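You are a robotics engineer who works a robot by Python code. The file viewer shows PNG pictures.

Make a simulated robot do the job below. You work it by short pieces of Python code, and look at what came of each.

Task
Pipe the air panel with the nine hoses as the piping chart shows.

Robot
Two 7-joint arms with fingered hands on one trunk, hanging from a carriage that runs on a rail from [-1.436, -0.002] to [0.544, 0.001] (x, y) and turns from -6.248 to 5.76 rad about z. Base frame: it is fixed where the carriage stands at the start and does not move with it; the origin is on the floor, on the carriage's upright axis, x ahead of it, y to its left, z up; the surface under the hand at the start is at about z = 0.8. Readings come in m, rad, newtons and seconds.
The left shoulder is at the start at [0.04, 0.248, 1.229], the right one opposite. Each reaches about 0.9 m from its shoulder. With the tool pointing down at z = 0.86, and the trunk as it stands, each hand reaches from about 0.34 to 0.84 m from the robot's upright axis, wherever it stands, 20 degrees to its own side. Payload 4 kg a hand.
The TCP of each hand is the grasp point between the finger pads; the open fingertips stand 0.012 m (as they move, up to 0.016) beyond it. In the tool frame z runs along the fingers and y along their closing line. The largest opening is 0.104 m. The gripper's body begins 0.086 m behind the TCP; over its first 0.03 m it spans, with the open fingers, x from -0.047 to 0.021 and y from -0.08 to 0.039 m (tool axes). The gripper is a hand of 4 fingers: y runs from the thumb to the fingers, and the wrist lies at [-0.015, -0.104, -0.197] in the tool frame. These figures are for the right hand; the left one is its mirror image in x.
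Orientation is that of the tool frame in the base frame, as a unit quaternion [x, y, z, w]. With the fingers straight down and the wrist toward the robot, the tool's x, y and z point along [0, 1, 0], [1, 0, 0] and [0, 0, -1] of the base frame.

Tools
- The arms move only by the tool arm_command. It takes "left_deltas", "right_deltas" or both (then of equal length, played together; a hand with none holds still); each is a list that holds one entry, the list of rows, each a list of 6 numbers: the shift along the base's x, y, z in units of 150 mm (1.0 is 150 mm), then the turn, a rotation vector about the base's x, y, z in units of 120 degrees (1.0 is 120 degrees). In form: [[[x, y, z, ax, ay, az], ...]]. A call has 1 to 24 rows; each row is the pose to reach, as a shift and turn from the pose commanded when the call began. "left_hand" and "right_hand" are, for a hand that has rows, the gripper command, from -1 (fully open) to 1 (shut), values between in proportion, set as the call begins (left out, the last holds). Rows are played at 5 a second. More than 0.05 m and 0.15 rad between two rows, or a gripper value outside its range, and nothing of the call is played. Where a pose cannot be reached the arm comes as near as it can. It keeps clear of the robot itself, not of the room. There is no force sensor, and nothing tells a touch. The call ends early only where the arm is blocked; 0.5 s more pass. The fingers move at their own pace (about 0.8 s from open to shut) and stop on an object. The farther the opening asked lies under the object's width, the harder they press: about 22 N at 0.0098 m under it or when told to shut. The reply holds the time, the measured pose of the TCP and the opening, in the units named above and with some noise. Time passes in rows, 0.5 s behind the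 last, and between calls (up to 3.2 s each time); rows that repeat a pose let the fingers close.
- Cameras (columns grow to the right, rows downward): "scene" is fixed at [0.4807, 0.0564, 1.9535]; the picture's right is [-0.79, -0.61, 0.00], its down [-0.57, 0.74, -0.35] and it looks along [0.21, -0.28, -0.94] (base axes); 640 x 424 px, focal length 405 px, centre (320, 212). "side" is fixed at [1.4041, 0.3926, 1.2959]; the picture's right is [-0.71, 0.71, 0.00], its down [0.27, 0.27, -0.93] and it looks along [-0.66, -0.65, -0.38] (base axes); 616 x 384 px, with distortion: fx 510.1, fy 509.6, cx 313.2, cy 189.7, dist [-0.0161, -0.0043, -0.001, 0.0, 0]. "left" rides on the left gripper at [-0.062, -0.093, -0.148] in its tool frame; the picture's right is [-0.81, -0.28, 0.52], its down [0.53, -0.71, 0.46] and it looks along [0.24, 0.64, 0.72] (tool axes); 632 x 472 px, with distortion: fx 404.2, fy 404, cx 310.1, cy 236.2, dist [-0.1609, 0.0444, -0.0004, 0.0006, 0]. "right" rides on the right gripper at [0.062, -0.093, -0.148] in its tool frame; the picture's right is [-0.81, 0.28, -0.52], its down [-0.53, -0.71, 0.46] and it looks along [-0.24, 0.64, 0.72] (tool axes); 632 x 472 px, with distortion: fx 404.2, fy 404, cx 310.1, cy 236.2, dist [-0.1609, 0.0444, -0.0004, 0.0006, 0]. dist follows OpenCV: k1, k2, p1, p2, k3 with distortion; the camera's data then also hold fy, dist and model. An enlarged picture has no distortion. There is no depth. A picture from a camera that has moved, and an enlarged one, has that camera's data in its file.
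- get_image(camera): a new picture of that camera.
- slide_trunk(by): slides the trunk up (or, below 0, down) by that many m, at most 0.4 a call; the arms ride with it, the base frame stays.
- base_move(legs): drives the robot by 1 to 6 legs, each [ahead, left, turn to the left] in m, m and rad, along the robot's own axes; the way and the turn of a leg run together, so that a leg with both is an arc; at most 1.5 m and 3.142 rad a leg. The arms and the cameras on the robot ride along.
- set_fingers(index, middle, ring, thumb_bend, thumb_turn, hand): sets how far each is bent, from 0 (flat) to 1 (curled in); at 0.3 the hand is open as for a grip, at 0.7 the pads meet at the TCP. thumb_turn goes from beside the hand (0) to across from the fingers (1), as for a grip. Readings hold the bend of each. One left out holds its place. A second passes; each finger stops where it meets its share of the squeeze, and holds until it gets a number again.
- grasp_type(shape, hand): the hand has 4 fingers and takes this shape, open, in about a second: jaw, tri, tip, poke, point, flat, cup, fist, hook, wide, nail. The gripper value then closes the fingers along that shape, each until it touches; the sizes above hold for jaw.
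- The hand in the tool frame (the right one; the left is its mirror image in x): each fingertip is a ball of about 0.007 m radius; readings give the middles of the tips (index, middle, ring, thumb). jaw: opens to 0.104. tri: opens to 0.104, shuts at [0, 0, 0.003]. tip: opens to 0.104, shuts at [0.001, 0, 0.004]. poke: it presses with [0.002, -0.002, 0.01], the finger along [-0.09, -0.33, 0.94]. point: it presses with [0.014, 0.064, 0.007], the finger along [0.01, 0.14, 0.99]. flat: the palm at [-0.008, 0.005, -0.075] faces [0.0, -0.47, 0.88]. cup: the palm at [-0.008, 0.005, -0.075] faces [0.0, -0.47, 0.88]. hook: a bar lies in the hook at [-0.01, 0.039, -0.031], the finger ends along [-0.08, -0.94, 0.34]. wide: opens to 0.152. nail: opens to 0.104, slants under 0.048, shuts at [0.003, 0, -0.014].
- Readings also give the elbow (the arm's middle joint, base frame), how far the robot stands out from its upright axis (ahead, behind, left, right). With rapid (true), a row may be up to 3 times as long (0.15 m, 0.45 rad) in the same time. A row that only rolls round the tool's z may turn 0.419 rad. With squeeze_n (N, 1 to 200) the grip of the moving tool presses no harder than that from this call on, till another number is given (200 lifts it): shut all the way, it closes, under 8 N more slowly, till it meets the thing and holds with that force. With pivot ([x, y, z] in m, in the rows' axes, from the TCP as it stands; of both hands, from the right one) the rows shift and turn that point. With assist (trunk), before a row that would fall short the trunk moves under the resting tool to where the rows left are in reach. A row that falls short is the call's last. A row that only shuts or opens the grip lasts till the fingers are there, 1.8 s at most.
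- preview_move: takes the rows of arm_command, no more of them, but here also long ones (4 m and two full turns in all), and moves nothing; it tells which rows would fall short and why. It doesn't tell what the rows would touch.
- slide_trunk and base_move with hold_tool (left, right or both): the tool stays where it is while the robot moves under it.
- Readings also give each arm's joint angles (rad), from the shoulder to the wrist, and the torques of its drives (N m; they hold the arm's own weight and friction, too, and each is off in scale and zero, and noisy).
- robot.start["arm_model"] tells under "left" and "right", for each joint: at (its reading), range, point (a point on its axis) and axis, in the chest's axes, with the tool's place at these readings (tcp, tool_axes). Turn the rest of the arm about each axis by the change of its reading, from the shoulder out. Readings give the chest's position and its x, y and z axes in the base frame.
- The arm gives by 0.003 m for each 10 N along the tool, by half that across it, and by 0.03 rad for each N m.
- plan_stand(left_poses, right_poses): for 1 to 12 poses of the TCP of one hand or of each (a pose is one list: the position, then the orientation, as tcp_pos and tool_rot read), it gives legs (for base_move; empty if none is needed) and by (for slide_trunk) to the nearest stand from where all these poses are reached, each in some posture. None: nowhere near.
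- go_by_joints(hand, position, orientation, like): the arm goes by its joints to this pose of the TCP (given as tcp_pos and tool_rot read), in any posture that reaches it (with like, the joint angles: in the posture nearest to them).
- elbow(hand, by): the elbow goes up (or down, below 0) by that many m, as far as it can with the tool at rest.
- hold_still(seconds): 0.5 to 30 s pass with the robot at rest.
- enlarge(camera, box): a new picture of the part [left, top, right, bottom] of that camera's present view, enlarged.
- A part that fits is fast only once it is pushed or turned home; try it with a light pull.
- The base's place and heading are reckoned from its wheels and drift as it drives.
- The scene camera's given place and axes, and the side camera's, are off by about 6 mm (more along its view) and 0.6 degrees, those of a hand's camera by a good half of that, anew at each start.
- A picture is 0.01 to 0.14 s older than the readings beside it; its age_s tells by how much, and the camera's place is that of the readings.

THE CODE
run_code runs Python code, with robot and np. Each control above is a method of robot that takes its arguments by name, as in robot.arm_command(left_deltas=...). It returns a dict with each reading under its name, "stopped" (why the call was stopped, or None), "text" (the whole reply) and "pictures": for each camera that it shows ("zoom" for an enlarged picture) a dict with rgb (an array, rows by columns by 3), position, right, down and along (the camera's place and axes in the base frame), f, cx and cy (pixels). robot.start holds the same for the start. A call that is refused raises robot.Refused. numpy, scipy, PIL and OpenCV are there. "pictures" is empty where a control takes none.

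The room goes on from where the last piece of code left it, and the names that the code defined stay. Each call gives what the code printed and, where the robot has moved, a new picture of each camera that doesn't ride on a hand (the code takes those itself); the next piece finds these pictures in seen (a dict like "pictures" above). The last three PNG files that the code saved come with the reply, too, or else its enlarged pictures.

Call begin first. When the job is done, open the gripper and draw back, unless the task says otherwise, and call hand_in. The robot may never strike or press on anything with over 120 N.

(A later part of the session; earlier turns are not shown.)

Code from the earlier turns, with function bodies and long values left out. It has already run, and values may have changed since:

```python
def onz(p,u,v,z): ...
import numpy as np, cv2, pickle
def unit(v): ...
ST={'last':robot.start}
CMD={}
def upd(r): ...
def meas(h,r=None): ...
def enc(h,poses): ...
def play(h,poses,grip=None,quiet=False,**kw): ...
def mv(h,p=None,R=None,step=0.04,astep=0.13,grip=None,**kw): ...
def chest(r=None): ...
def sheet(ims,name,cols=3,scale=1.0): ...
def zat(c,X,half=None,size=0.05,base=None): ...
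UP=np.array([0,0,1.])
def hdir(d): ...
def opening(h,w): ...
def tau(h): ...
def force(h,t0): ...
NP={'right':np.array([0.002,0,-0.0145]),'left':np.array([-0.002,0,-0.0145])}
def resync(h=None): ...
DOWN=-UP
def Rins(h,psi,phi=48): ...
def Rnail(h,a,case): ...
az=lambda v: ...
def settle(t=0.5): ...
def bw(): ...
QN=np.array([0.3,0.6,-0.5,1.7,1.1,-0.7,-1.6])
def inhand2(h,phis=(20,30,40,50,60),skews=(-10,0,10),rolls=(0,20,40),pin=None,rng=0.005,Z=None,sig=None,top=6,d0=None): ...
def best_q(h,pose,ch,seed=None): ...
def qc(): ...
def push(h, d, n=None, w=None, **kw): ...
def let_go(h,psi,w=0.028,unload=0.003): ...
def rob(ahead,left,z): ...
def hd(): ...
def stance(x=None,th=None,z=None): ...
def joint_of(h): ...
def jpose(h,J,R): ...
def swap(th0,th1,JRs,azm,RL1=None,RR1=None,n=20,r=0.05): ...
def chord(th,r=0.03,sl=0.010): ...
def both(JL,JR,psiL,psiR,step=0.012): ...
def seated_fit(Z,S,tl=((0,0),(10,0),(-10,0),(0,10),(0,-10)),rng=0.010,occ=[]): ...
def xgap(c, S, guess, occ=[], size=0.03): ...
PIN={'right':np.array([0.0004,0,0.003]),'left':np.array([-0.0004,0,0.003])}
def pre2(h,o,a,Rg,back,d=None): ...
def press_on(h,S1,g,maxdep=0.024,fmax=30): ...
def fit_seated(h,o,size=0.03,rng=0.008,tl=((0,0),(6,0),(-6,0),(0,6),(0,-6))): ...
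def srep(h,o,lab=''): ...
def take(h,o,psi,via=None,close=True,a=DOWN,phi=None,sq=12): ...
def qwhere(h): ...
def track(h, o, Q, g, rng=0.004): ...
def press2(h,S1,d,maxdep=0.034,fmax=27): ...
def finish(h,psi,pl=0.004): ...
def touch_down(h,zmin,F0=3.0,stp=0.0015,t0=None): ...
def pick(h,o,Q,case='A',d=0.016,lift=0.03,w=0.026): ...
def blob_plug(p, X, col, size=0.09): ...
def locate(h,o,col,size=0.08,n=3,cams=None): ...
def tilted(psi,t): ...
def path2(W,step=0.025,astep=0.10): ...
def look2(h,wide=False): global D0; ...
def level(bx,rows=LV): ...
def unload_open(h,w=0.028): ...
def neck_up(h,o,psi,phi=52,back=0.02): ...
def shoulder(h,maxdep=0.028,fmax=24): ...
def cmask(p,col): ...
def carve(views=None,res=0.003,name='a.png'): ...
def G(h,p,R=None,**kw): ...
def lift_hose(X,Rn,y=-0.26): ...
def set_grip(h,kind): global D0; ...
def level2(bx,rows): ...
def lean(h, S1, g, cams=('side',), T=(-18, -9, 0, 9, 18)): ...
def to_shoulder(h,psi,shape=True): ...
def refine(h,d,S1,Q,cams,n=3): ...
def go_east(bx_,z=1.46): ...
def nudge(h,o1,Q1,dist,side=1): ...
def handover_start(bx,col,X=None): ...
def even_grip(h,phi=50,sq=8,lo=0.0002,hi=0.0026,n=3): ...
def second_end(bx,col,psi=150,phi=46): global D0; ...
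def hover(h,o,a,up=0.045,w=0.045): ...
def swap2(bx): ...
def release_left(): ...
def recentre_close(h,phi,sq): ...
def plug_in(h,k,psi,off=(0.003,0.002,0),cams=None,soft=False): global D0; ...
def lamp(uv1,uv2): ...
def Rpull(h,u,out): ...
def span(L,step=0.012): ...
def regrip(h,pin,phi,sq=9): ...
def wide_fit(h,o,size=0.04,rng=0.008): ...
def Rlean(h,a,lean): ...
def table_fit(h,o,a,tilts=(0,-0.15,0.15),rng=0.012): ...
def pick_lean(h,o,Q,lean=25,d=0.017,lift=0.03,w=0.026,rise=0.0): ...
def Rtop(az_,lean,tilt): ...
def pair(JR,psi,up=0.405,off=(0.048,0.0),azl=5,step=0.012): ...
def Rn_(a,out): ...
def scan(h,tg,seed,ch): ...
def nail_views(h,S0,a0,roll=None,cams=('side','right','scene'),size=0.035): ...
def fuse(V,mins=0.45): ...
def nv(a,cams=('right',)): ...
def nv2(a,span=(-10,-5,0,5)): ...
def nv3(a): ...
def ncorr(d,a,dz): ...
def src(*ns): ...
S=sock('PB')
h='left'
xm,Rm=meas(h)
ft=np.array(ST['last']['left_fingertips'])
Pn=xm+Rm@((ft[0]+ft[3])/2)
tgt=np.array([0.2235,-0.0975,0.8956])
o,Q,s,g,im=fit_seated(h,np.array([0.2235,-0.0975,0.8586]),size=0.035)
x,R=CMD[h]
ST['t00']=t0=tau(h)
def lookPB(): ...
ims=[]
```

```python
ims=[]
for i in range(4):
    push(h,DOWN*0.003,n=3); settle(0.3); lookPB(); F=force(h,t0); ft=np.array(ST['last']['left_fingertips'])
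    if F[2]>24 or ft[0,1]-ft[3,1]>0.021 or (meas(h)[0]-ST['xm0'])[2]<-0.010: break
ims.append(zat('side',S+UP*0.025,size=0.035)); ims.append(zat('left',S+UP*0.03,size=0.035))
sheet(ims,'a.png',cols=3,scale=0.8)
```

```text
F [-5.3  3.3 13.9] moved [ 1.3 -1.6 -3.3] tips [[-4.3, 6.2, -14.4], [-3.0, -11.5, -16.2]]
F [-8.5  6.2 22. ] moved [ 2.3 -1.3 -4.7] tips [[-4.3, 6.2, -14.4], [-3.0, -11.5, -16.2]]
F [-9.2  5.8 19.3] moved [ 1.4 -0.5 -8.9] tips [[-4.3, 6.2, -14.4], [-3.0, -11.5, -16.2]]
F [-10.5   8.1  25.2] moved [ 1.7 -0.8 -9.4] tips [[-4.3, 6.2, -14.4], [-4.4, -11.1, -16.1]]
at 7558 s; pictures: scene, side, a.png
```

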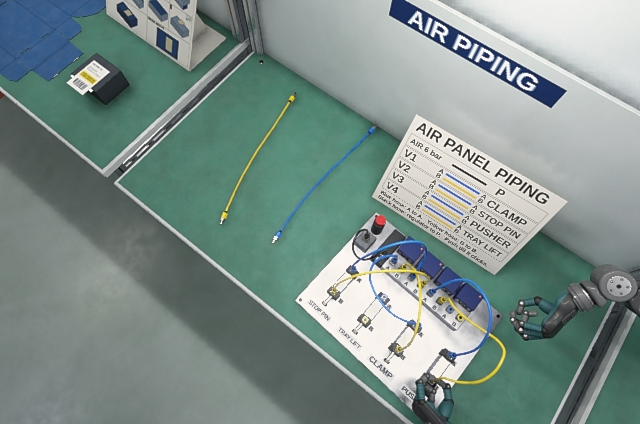

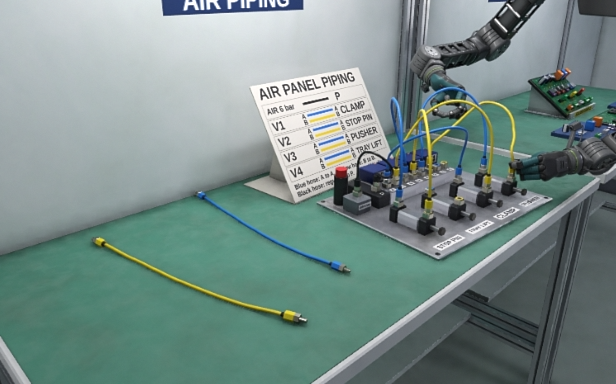

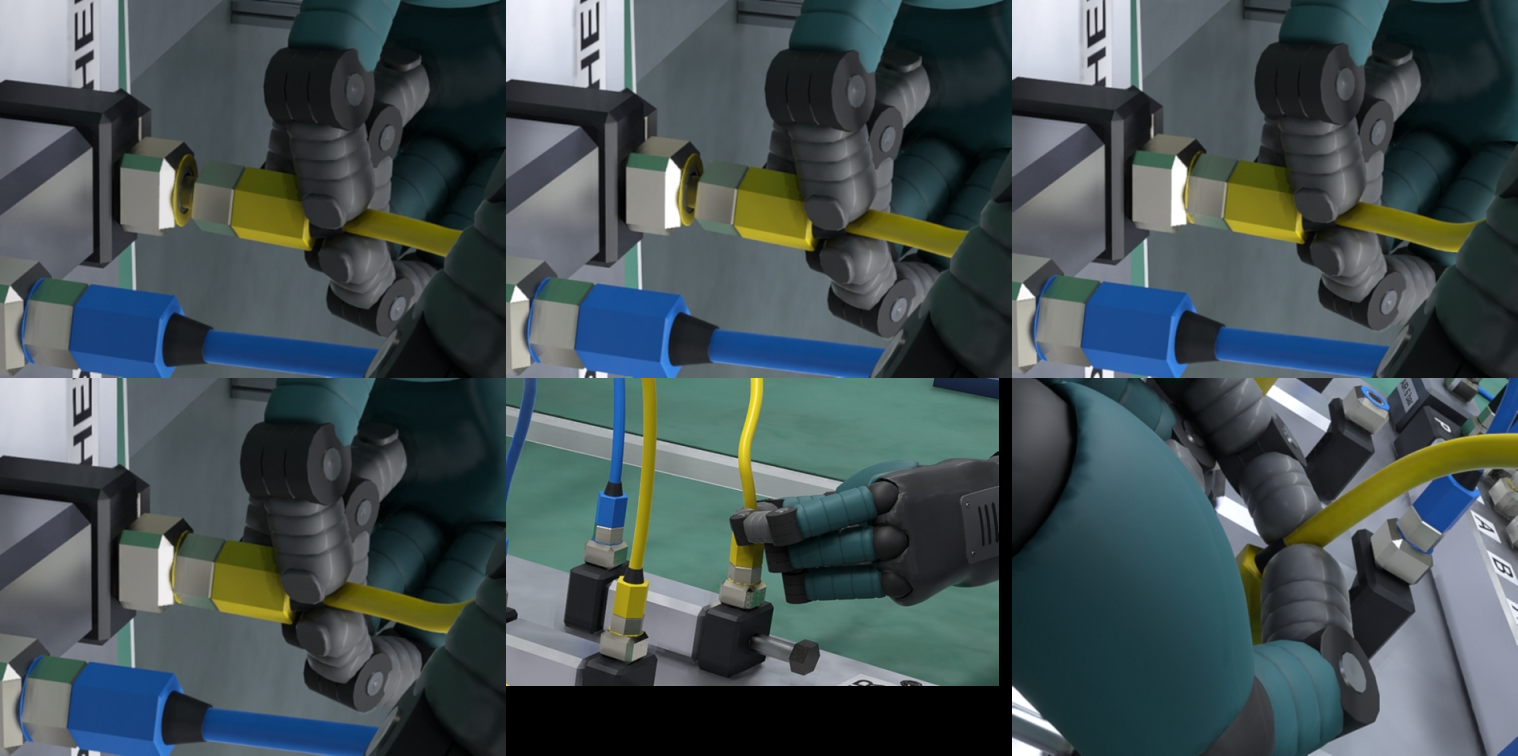

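```python
ims=[]
xm=meas(h)[0]; off=ST['xc0']-ST['xm0']; push(h,xm+off-CMD[h][0],n=6); settle(0.3); lookPB()
push(h,UP*0.004,n=3); settle(0.3); lookPB()
F=force(h,t0)
if F[2]>-4: push(h,UP*0.003,n=3); settle(0.3); lookPB()
if force(h,t0)[2]>-4: push(h,UP*0.003,n=3); settle(0.3); lookPB()
sheet(ims,'a.png',cols=3,scale=0.8)
```

```text
F [-4.6  3.   5. ] moved [ 1.9  0.3 -7.4] tips [[-4.3, 6.2, -14.4], [-3.7, -11.1, -16.1]]
F [-1.7  1.5 -6.6] moved [ 1.6  0.3 -7.3] tips [[-3.8, 5.6, -13.0], [-3.2, -10.7, -15.3]]
at 7562 s; pictures: scene, side, a.png
```

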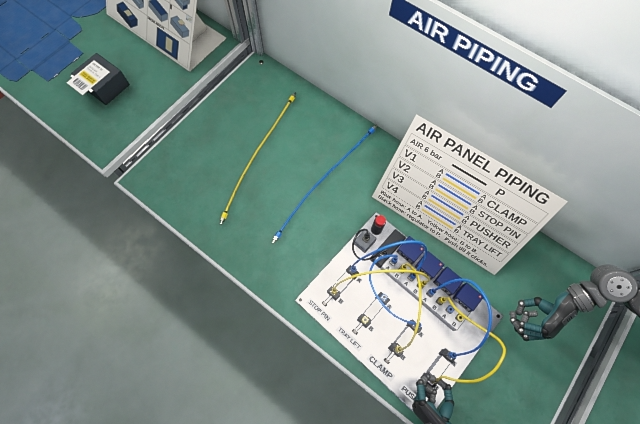

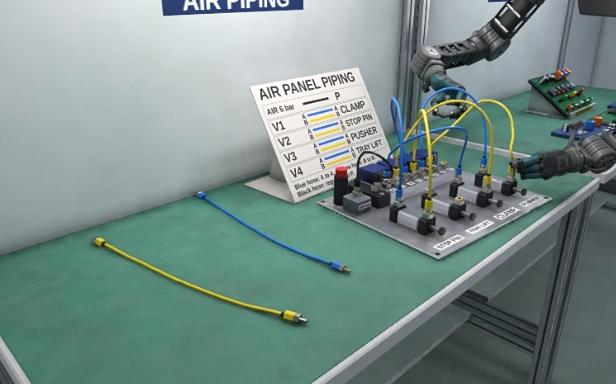

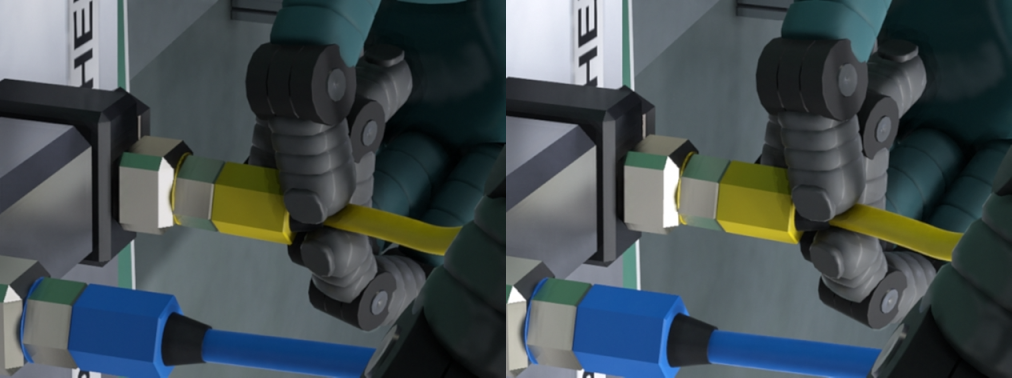

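```python
push(h,DOWN*0.003,n=3)
upd(robot.arm_command(left_deltas=[enc(h,[CMD[h]]*4)],left_hand=opening(h,0.028))); settle(0.5); resync(h); x,R=CMD[h]
G(h,x+hdir(108)*0.02+UP*0.003,step=0.005); G(h,x+hdir(108)*0.06+UP*0.03,step=0.015)
ims=[zat('right',S+UP*0.02,size=0.03),zat('side',S+UP*0.02,size=0.03)]
sheet(ims,'a.png',cols=3,scale=0.8)
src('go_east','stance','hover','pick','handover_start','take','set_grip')
```

```text
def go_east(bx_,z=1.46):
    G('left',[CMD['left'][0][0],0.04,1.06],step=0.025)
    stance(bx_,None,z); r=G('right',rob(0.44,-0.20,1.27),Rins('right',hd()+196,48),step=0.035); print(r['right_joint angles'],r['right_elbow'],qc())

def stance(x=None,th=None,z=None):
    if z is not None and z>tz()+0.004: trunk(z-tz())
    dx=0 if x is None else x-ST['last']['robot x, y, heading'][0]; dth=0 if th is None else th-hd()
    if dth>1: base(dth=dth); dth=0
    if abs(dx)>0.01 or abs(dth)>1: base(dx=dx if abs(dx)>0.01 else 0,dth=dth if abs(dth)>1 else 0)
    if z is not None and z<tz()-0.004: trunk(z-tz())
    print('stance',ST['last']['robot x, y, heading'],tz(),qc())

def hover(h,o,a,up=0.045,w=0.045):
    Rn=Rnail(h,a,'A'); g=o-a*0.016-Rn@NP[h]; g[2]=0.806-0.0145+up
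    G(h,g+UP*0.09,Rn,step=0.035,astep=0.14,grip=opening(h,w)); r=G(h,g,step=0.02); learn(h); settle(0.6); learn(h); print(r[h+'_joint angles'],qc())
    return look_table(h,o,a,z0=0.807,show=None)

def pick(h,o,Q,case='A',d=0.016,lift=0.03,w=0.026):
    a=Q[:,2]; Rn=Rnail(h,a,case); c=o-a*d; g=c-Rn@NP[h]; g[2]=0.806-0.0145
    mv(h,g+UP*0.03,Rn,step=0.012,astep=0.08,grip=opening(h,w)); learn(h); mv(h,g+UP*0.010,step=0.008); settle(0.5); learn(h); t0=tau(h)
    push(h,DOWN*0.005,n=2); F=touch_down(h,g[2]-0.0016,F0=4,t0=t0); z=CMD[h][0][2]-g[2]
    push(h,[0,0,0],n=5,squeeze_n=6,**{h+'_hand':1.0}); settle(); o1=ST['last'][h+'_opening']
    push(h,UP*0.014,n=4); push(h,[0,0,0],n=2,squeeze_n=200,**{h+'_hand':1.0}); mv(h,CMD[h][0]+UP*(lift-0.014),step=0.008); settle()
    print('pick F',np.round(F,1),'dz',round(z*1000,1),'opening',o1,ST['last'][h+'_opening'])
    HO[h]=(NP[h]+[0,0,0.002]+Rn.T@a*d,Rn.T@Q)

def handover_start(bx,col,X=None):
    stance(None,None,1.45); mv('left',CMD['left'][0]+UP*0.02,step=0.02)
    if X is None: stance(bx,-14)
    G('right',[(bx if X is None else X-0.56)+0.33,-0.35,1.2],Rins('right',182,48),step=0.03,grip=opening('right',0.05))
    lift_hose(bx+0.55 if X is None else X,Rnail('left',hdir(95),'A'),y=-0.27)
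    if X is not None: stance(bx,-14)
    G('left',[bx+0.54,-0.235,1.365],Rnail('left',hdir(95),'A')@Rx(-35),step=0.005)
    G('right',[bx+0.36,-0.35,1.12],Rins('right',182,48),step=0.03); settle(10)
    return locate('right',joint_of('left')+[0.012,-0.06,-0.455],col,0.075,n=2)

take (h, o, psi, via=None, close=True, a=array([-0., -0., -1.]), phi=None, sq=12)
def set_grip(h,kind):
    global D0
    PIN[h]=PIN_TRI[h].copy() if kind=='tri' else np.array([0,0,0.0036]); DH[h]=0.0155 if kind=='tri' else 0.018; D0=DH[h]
at 7567 s; pictures: scene, side, a.png
```

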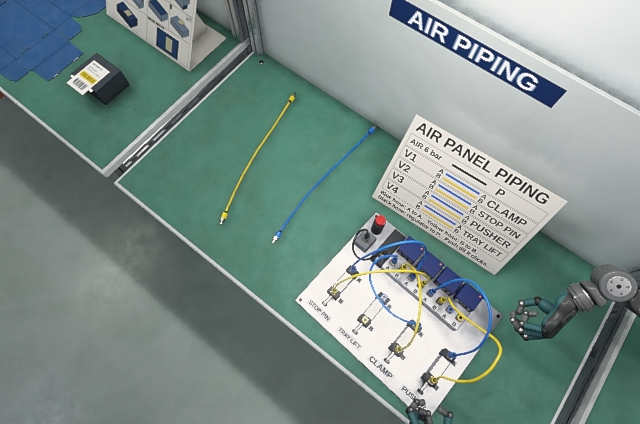

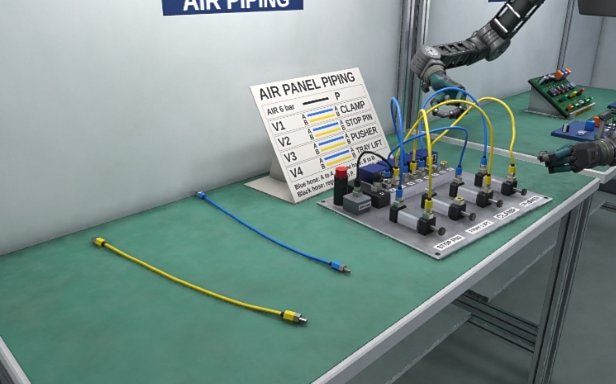

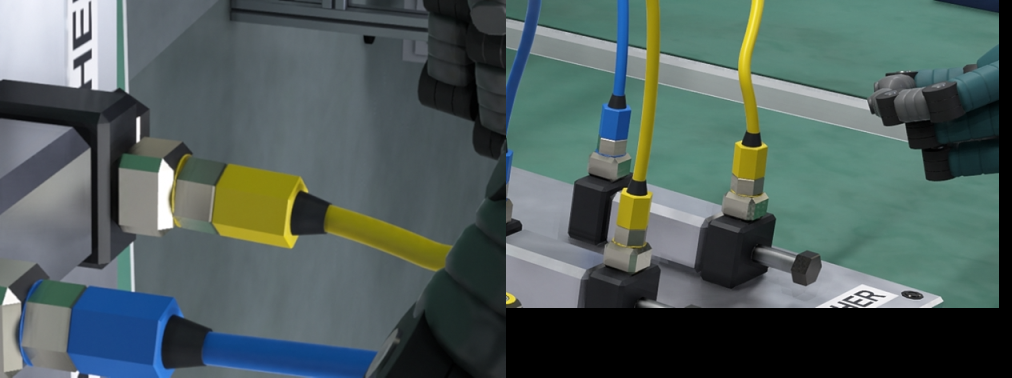

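```python
x,R=CMD['right']; G('right',x+hdir(200)*0.03+UP*0.06,step=0.02); G('right',[0.14,-0.34,1.16],Rins('right',182,48),step=0.03)
G('left',[0.21,0.02,1.02],step=0.025)
print(ST['last']['right_joint angles'],ST['last']['left_joint angles'],qwhere('right'),qwhere('left'))
top,fr=carve(); sheet([top,fr],'a.png',cols=2)
```

```text
[-0.204, 0.949, 0.223, 2.311, 1.623, -1.082, -1.674] [-0.609, 0.258, -0.183, 2.161, 0.375, -0.072, 0.998] [(0.037, [-0.103, -0.468, 1.262], 0.055, 4), (0.057, [-0.211, -0.488, 1.223], 0.055, 3), (0.087, [-0.32, -0.508, 1.185], 0.06, 2)] [(0.221, [0.113, 0.133, 1.039], 0.04, 7), (0.225, [0.043, 0.168, 1.044], 0.055, 5), (0.273, [-0.06, 0.228, 1.061], 0.055, 4)]
at 7572 s; pictures: scene, side, a.png
```

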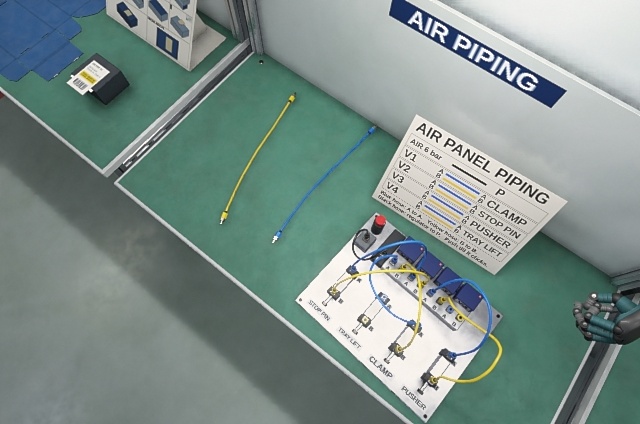

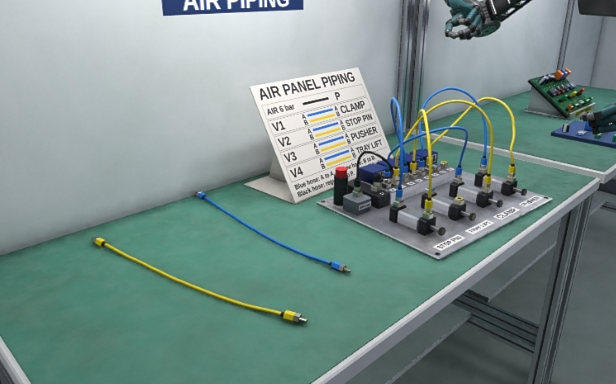

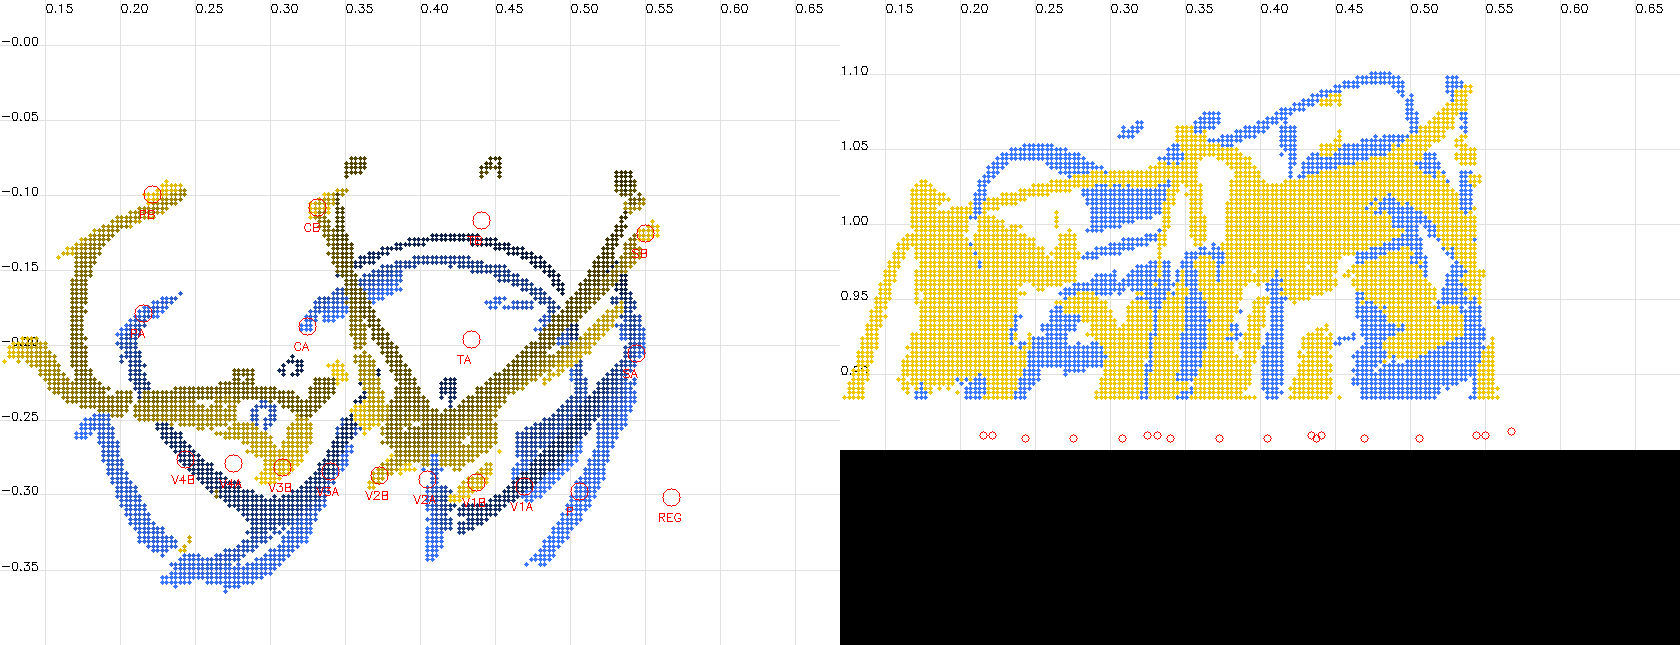

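```python
stance(None,None,1.46)
r=G('right',rob(0.44,-0.20,1.27),Rins('right',hd()+196,48),step=0.035); print(r['right_joint angles'],r['right_elbow'],qwhere('right'))
print(CMD['left'][0]); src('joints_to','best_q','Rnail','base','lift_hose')
Rn=Rnail('left',hdir(93),'A'); p=rob(0.48,0.20,1.22); print(p)
```

```text
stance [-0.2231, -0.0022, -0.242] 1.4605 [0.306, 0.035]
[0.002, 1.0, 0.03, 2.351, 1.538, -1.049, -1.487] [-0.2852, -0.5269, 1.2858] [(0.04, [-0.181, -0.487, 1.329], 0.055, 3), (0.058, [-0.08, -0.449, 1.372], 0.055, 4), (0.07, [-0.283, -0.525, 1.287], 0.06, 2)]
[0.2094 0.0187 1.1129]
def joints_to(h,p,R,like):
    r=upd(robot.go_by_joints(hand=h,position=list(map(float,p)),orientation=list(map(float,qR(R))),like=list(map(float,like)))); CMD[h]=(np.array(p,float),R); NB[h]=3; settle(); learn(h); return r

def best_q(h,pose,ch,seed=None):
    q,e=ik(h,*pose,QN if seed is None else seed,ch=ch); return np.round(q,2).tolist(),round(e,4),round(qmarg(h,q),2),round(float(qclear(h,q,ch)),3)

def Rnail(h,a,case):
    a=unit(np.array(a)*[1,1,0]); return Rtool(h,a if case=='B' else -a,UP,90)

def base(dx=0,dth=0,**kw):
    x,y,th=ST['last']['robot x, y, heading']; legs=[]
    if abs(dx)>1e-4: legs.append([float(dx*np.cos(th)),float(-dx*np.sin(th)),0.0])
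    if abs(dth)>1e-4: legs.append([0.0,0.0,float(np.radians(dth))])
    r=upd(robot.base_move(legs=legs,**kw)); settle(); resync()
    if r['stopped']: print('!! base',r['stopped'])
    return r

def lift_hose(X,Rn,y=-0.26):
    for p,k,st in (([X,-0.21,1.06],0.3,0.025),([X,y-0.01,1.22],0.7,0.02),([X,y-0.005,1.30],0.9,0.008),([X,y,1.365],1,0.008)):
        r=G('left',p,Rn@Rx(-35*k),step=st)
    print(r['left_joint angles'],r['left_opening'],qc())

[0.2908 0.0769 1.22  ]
at 7575 s; pictures: scene, side
```

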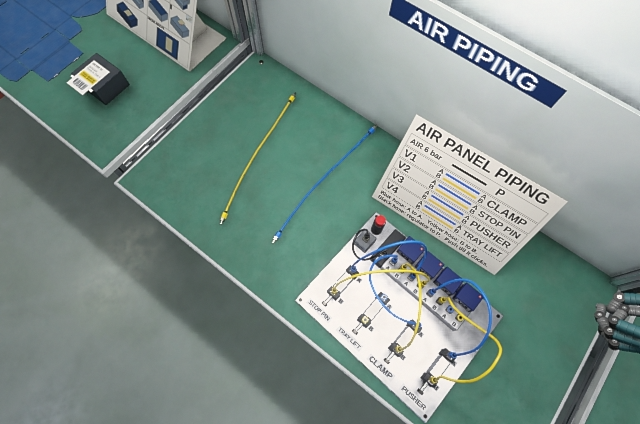

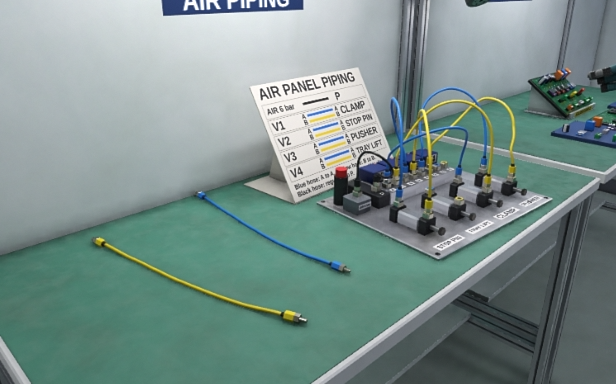

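```python
r=upd(robot.elbow(hand='right',by=-0.12)); resync('right'); print(r['right_joint angles'],r['right_elbow'],qwhere('right'),qc())
ch=chest()
for seed in (QN,[0.25,0.8,-0.85,2.0,1.0,-0.5,-1.45],ST['last']['left_joint angles']):
    print(best_q('left',(p,Rn),ch,seed), best_q('left',(p,Rins('left',150,48)),ch,seed))
print(ST['last']['left_joint angles']); print(np.round(Rn,2))
```

```text
[0.082, 0.393, 0.183, 2.349, 1.264, -1.607, -1.59] [-0.2259, -0.3898, 1.1672] [(0.105, [-0.061, -0.404, 1.331], 0.055, 4), (0.111, [-0.144, -0.397, 1.249], 0.055, 3), (0.132, [0.024, -0.411, 1.415], 0.055, 5)] [0.305, 0.105]
([0.22, -0.2, -0.12, 2.25, -0.42, -1.85, 0.16], np.float64(0.0002), 0.16, 0.295) ([0.1, 1.03, -0.2, 2.19, 1.55, -0.9, -1.61], np.float64(0.0), 0.32, 0.483)
([0.22, -0.17, -0.13, 2.25, -0.4, -1.86, 0.18], np.float64(0.0), 0.15, 0.301) ([0.38, 1.3, -0.59, 2.19, 1.73, -0.64, -1.64], np.float64(0.0), 0.32, 0.483)
([0.37, 0.39, -0.38, 2.25, 0.09, -1.94, 0.74], np.float64(0.0), 0.07, 0.414) ([0.79, 1.39, -1.04, 2.19, -1.31, 0.52, 1.46], np.float64(0.0), 0.32, 0.483)
[-0.607, 0.265, -0.188, 2.161, 0.264, -0.066, 1.115]
[[-0.05  1.    0.  ]
 [ 1.    0.05 -0.  ]
 [-0.    0.   -1.  ]]
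at 7576 s; pictures: scene, side
```

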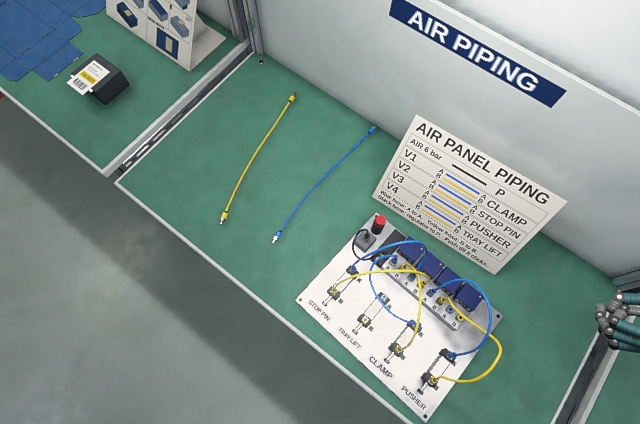

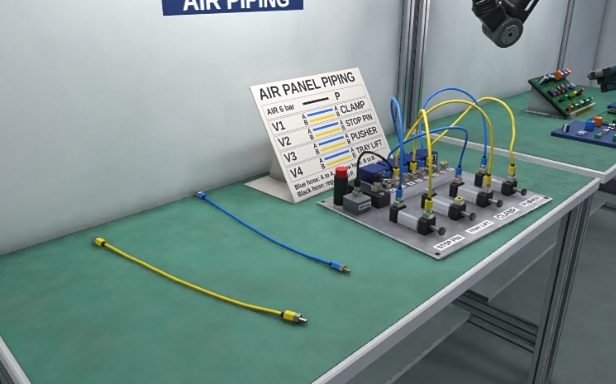

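```python
r=G('left',[0.27,0.05,1.12],Rn,step=0.03,astep=0.12); print(r['left_joint angles'])
stance(0.285,None,None)
r=upd(robot.elbow(hand='right',by=0.08)); resync('right'); print(r['right_joint angles'],r['right_elbow'],qwhere('right'),qc())
upd(robot.grasp_type(shape='nail',hand='left')); upd(robot.grasp_type(shape='tri',hand='right'))
ST['col']='A'
Z=zat('side',[0.785,-0.17,0.807],size=0.04); Z2=zat('scene',[0.785,-0.17,0.807],size=0.05); sheet([Z,Z2],'a.png',2)
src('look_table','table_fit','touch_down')
```

```text
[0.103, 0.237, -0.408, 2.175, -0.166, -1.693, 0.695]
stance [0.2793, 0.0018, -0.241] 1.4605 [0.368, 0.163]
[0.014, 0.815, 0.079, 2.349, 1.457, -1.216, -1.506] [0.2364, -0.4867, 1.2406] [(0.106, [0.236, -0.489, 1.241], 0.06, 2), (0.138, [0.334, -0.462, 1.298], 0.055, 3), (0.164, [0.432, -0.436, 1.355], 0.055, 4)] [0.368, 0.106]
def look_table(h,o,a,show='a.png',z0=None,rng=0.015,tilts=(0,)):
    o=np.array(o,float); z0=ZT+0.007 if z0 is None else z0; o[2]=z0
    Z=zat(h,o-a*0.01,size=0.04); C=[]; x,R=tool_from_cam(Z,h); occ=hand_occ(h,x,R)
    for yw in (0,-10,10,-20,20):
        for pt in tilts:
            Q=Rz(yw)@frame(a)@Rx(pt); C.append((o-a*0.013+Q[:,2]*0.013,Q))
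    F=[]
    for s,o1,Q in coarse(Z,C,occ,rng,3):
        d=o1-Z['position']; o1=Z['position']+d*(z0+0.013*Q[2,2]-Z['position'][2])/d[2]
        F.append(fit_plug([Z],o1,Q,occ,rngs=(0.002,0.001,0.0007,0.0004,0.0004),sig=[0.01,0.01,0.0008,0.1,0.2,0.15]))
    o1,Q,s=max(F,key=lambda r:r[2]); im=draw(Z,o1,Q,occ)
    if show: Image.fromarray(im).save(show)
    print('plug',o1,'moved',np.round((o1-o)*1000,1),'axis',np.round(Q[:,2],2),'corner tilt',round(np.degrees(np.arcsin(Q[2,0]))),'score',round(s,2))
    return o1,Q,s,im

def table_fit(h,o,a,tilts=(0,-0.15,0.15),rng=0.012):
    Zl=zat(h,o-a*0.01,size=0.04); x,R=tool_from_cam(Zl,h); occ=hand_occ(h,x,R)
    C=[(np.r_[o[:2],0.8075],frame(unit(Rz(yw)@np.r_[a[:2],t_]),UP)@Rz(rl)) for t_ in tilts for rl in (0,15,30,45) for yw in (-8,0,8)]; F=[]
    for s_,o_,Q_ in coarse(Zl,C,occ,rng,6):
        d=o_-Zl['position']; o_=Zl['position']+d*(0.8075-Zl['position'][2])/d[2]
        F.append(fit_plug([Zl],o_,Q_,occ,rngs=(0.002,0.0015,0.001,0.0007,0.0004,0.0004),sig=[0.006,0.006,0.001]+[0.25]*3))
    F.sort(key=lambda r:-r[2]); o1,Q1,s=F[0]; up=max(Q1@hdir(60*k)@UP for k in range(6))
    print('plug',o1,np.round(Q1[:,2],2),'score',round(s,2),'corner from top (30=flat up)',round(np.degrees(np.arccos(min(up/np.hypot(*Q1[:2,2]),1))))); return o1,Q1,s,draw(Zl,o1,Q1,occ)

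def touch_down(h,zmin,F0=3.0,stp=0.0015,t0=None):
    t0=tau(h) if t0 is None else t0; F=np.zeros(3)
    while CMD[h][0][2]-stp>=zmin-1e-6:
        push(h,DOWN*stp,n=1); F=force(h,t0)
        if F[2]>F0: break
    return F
at 7586 s; pictures: scene, side, a.png
```

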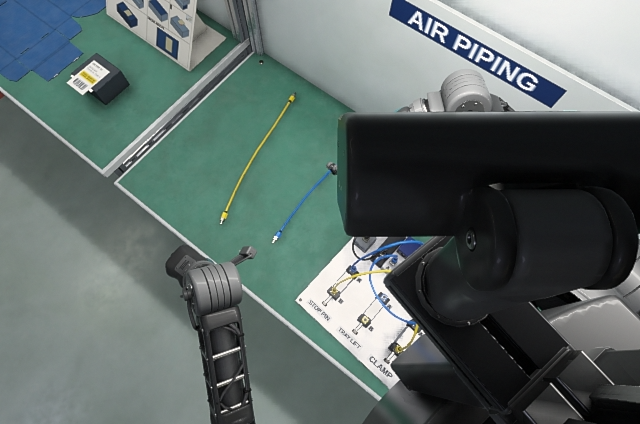

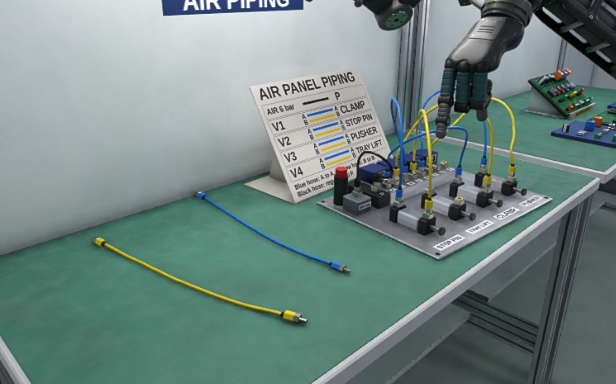

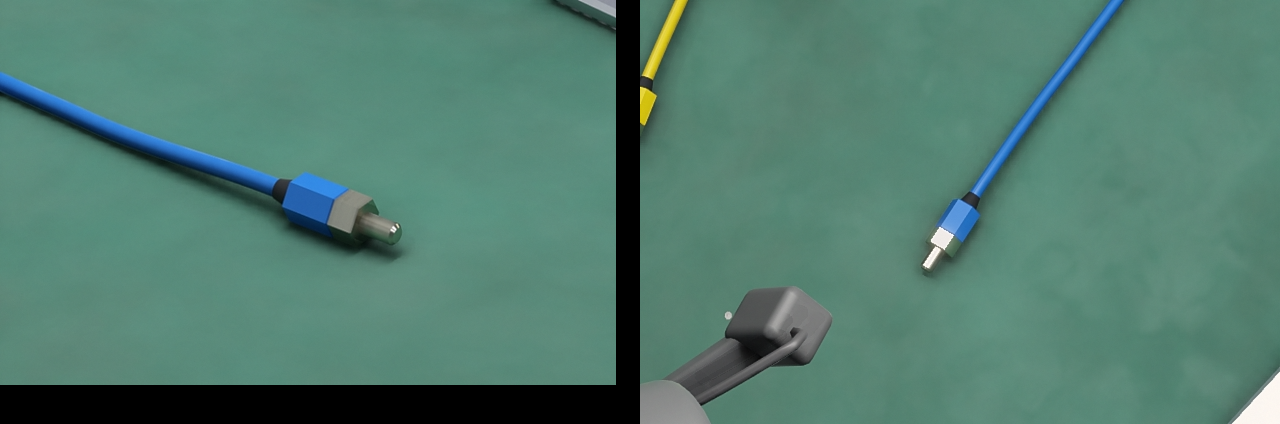

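```python
o=onz(Z,362,222,0.807); nk=onz(Z,275,188,0.807); a=unit(o-nk); print(o,nk,az(a))
o_s=onz(Z2,942-640,246,0.807); print(o_s)
stance(None,-22,1.34); print(qwhere('right'),qwhere('left'),ST['last']['right_elbow'])
o1,Q1,s,im=hover('left',o,a)
o1b,Q1b,sb,imb=table_fit('left',o1,Q1[:,2])
sheet([im,imb],'a.png',2)
```

```text
[ 0.786  -0.1469  0.807 ] [ 0.79   -0.1796  0.807 ] 97.0
[ 0.7811 -0.151   0.807 ]
stance [0.2786, 0.0037, -0.38] 1.3405 [0.26, 0.066]
[(0.066, [0.168, -0.477, 1.122], 0.06, 2), (0.112, [0.269, -0.464, 1.179], 0.055, 3), (0.148, [0.37, -0.452, 1.236], 0.055, 4)] [(0.26, [0.491, 0.254, 1.028], 0.06, 2), (0.263, [0.553, 0.172, 1.084], 0.055, 3), (0.27, [0.615, 0.091, 1.139], 0.055, 4)] [0.1655, -0.4768, 1.1224]
[0.363, 0.059, -0.813, 1.417, -0.321, -1.447, 1.309] [0.131, 0.064]
plug [ 0.7828 -0.1479  0.8057] moved [-3.2 -1.1 -1.3] axis [-0.13  0.99  0.01] corner tilt 0 score 0.84
plug [ 0.7829 -0.1478  0.8057] [-0.13  0.99  0.02] score 0.85 corner from top (30=flat up) 30
at 7598 s; pictures: scene, side, a.png
```

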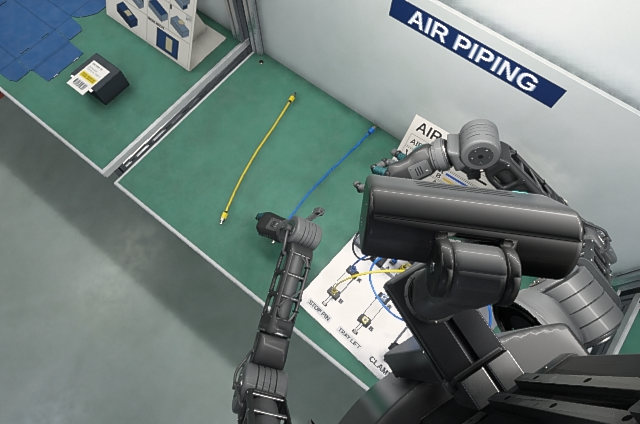

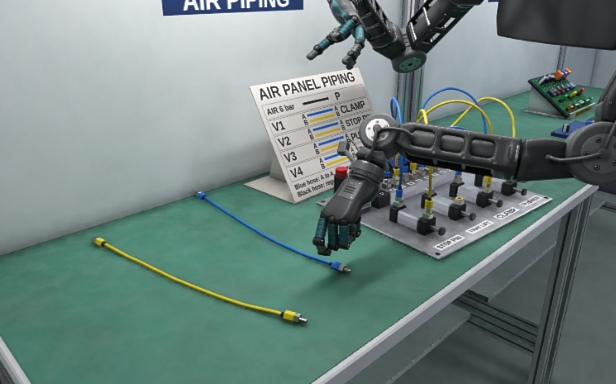

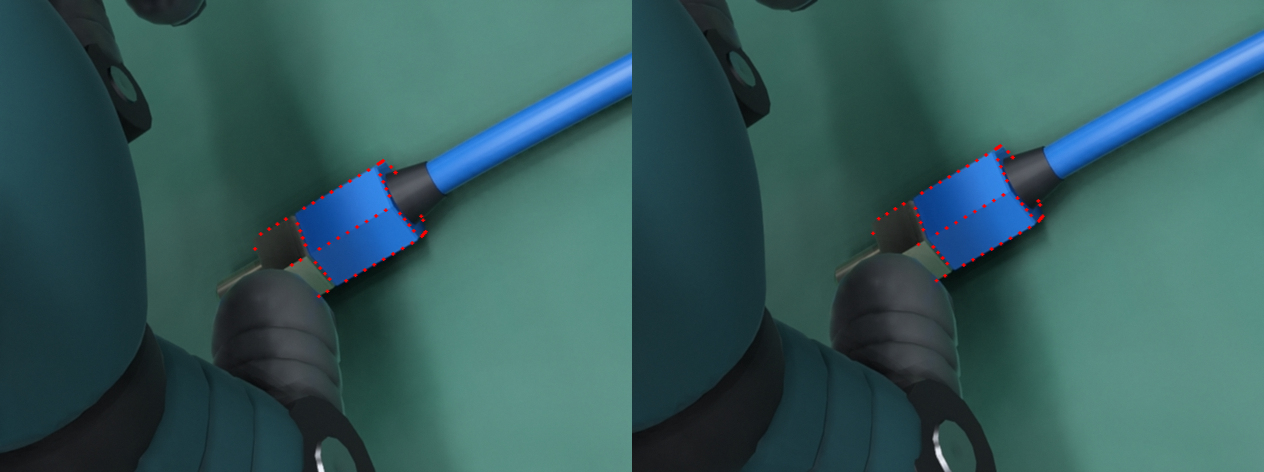

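```python
pick('left',o1,Q1,w=0.026); print(ST['last']['left_fingertips'])
x,R=CMD['left']; sheet([zat('left',x+R@NP['left'],size=0.035),zat('side',x+R@NP['left'],size=0.04)],'a.png',2)
```

```text
pick F [0.  2.1 6.1] dz 0.4 opening 0.0121 0.0079
[[-0.0028, 0.0105, -0.0142], [0.0094, -0.0018, -0.0578], [0.0247, -0.0039, -0.0655], [-0.0041, -0.0126, -0.0147]]
at 7610 s; pictures: scene, side, a.png
```

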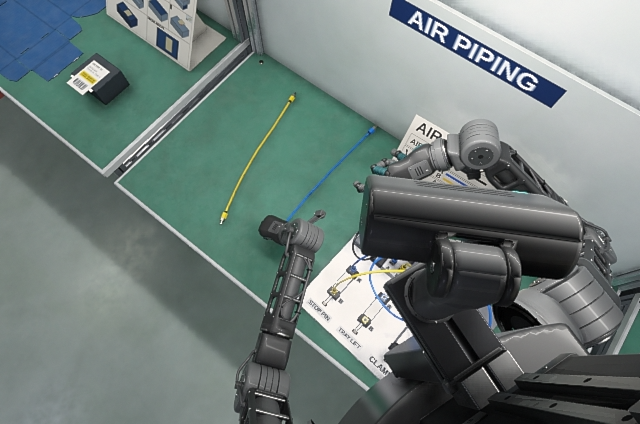

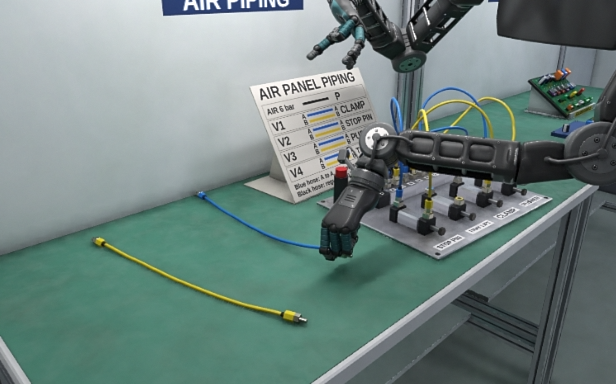

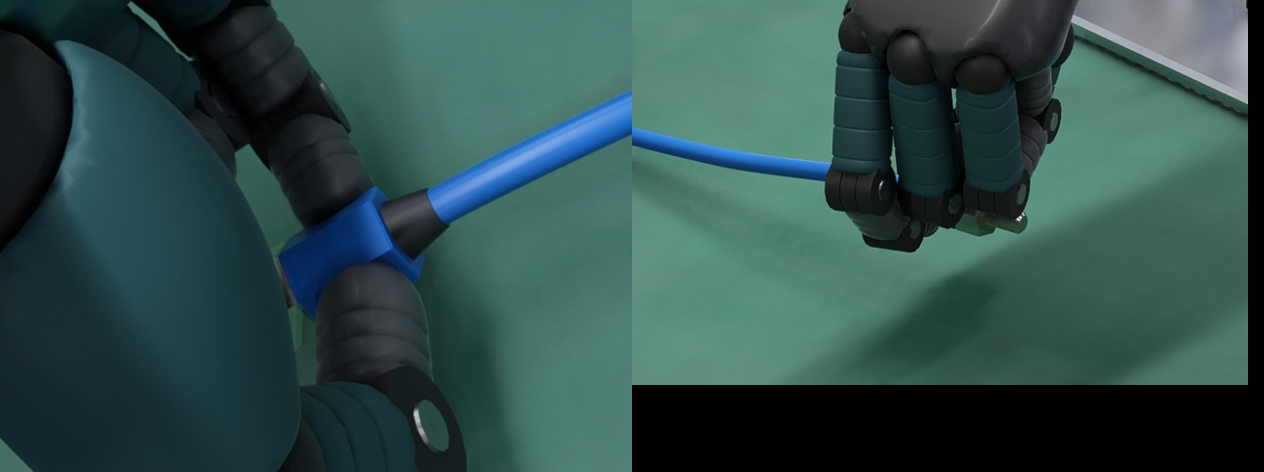

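```python
o2,ims=handover_start(0.34,'A'); print(o2,ST['last']['left_opening']); sheet(ims,'a.png',2)
```

```text
stance [0.2786, 0.0037, -0.38] 1.4495 [0.211, 0.118]
stance [0.344, -0.002, -0.251] 1.4495 [0.252, 0.107]
[1.569, -0.145, -1.518, 1.372, 0.305, -1.854, 1.611] 0.0075 [0.285, 0.142]
  [ 0.8941 -0.3265  0.9462] [0.0014, 0.0014]
  [ 0.9016 -0.3359  0.9469] [0.0012, 0.0012]
[ 0.8978 -0.3312  0.9285] 0.0072
at 7646 s; pictures: scene, side, a.png
```

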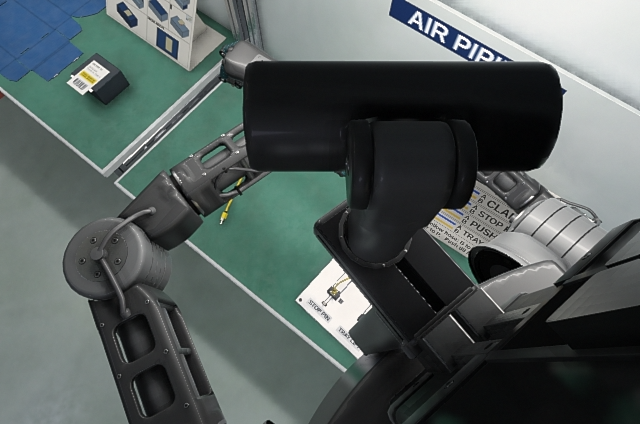

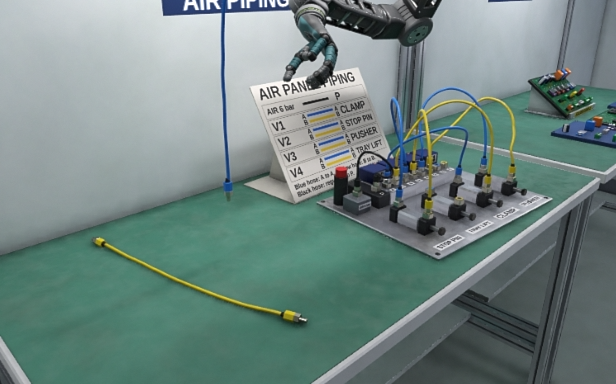

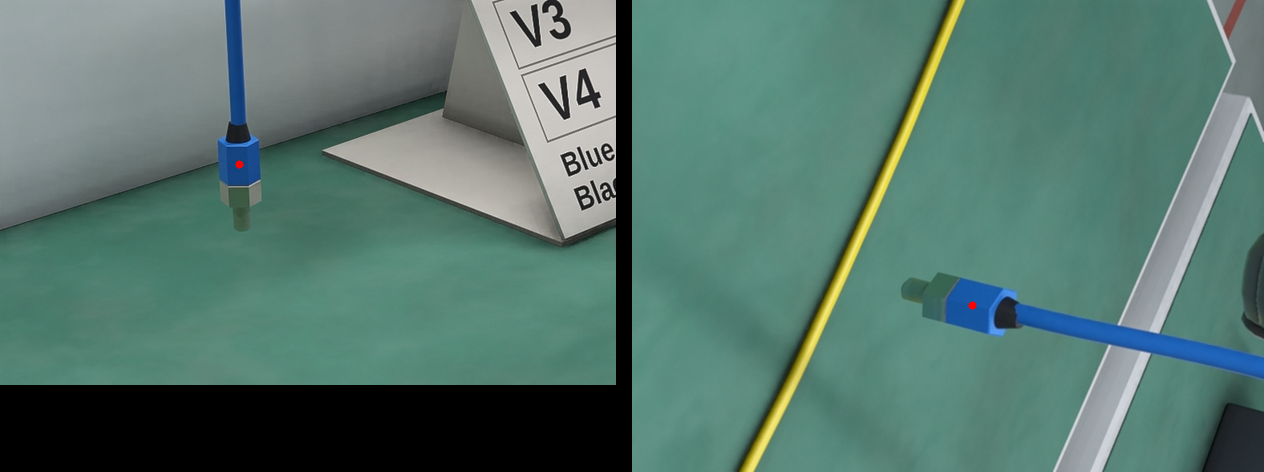

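```python
settle(4)
set_grip('right','tri'); ok,ims=take('right',o2,182,via=[-0.03,-0.02,0.06],phi=52,sq=10); ft=np.array(ST['last']['right_fingertips']); print(ok,ft*1000,'index-middle',round((ft[0,1]-ft[1,1])*1000,1))
sheet(ims[-3:],'a.png',3,scale=0.8)
```

```text
[0.15, 0.419, -0.209, 1.454, 1.408, -0.988, -2.375] [0.32, 0.103]
air [ 0.8943 -0.3226  0.9245] moved [-3.5  8.6 -4.1] [ 0.05  0.02 -1.  ] score 0.74 corner az 13
spread [0.1 0.  0. ]
psi 193 o [ 0.8943 -0.3226  0.9244] [ 0.04  0.02 -1.  ]
right pinch pt [-1.1 -1.6  0.4] tip [21.2 -1.7 16.5] phi 54.1 skew -0.4 roll(30=flat) 34 score 0.81
right pinch pt [-3.9 -4.1  7.4] tip [18.8 -4.8 22.8] phi 55.9 skew -1.3 roll(30=flat) 35 score 0.77
right pinch pt [0.9 0.  1.5] tip [23.7 -0.7 17. ] phi 55.9 skew -1.6 roll(30=flat) 35 score 0.8
opening 0.0002 [[0.0091, 0.0049, 0.0045], [-0.0094, 0.0024, 0.0021], [-0.0255, -0.0035, -0.0651], [-0.0006, -0.0052, 0.0028]]
right pinch pt [ 10.1  -4.6 -11. ] tip [33.4 -8.6  3. ] phi 58.9 skew -8.5 roll(30=flat) 57 score 0.77
True [[  9.1   4.9   4.5]
 [ -9.4   2.4   2.1]
 [-25.5  -3.5 -65.1]
 [ -0.6  -5.2   2.8]] index-middle 2.5
at 7672 s; pictures: scene, side, a.png
```

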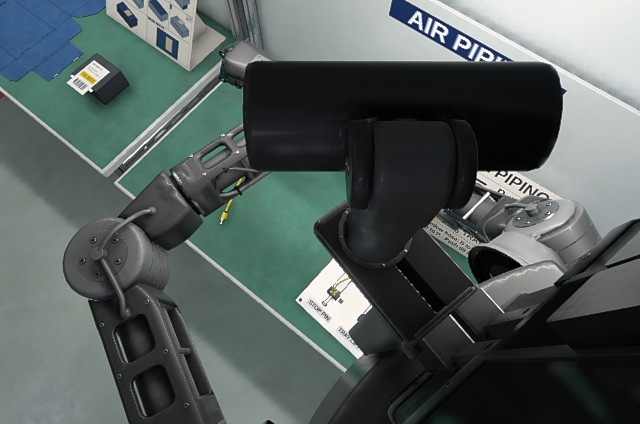

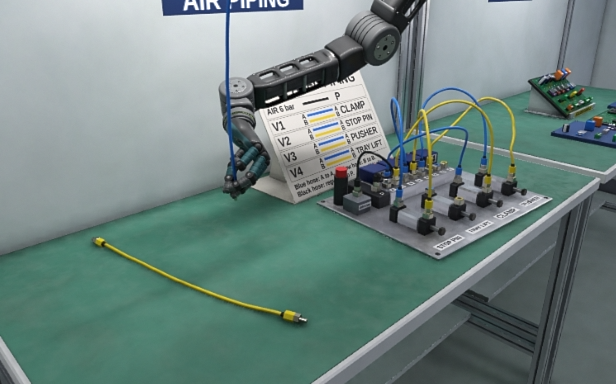

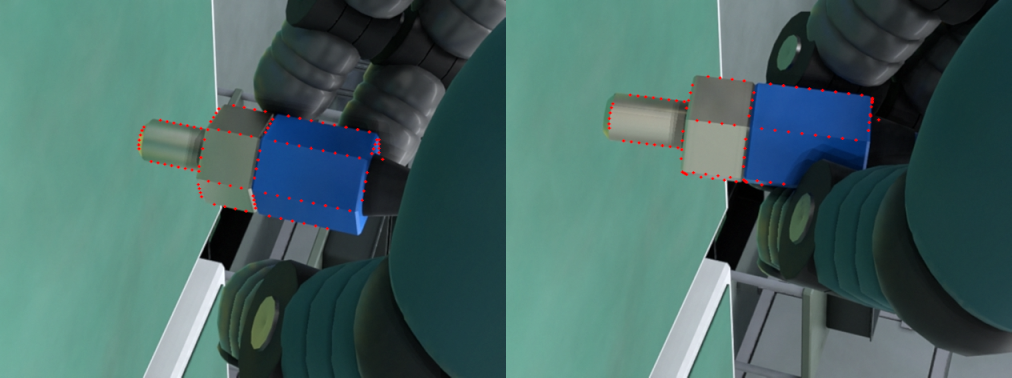

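```python
h='right'
play(h,[CMD[h]]*4,grip=opening(h,0.016)); play(h,[CMD[h]]*4,grip=opening(h,0.028)); settle(8.0)
PIN[h]=np.array([0.0005,0,0.003])
for i in range(3):
    im=inhand2(h,phis=(53,),skews=(0,),rolls=(0,15,45),rng=0.008,top=3); settle(0.6)
sheet([im],'a.png',1)
```

```text
right pinch pt [ 4.2  3.1 -0.3] tip [26.4  3.  15.9] phi 53.9 skew -0.3 roll(30=flat) 32 score 0.83
right pinch pt [ 4.2  3.1 -0.3] tip [26.4  3.  15.8] phi 53.9 skew -0.3 roll(30=flat) 32 score 0.83
right pinch pt [ 4.5  2.6 -1. ] tip [27.1  2.1 14.7] phi 55.1 skew -1.1 roll(30=flat) 32 score 0.82
at 7685 s; pictures: scene, side, a.png
```

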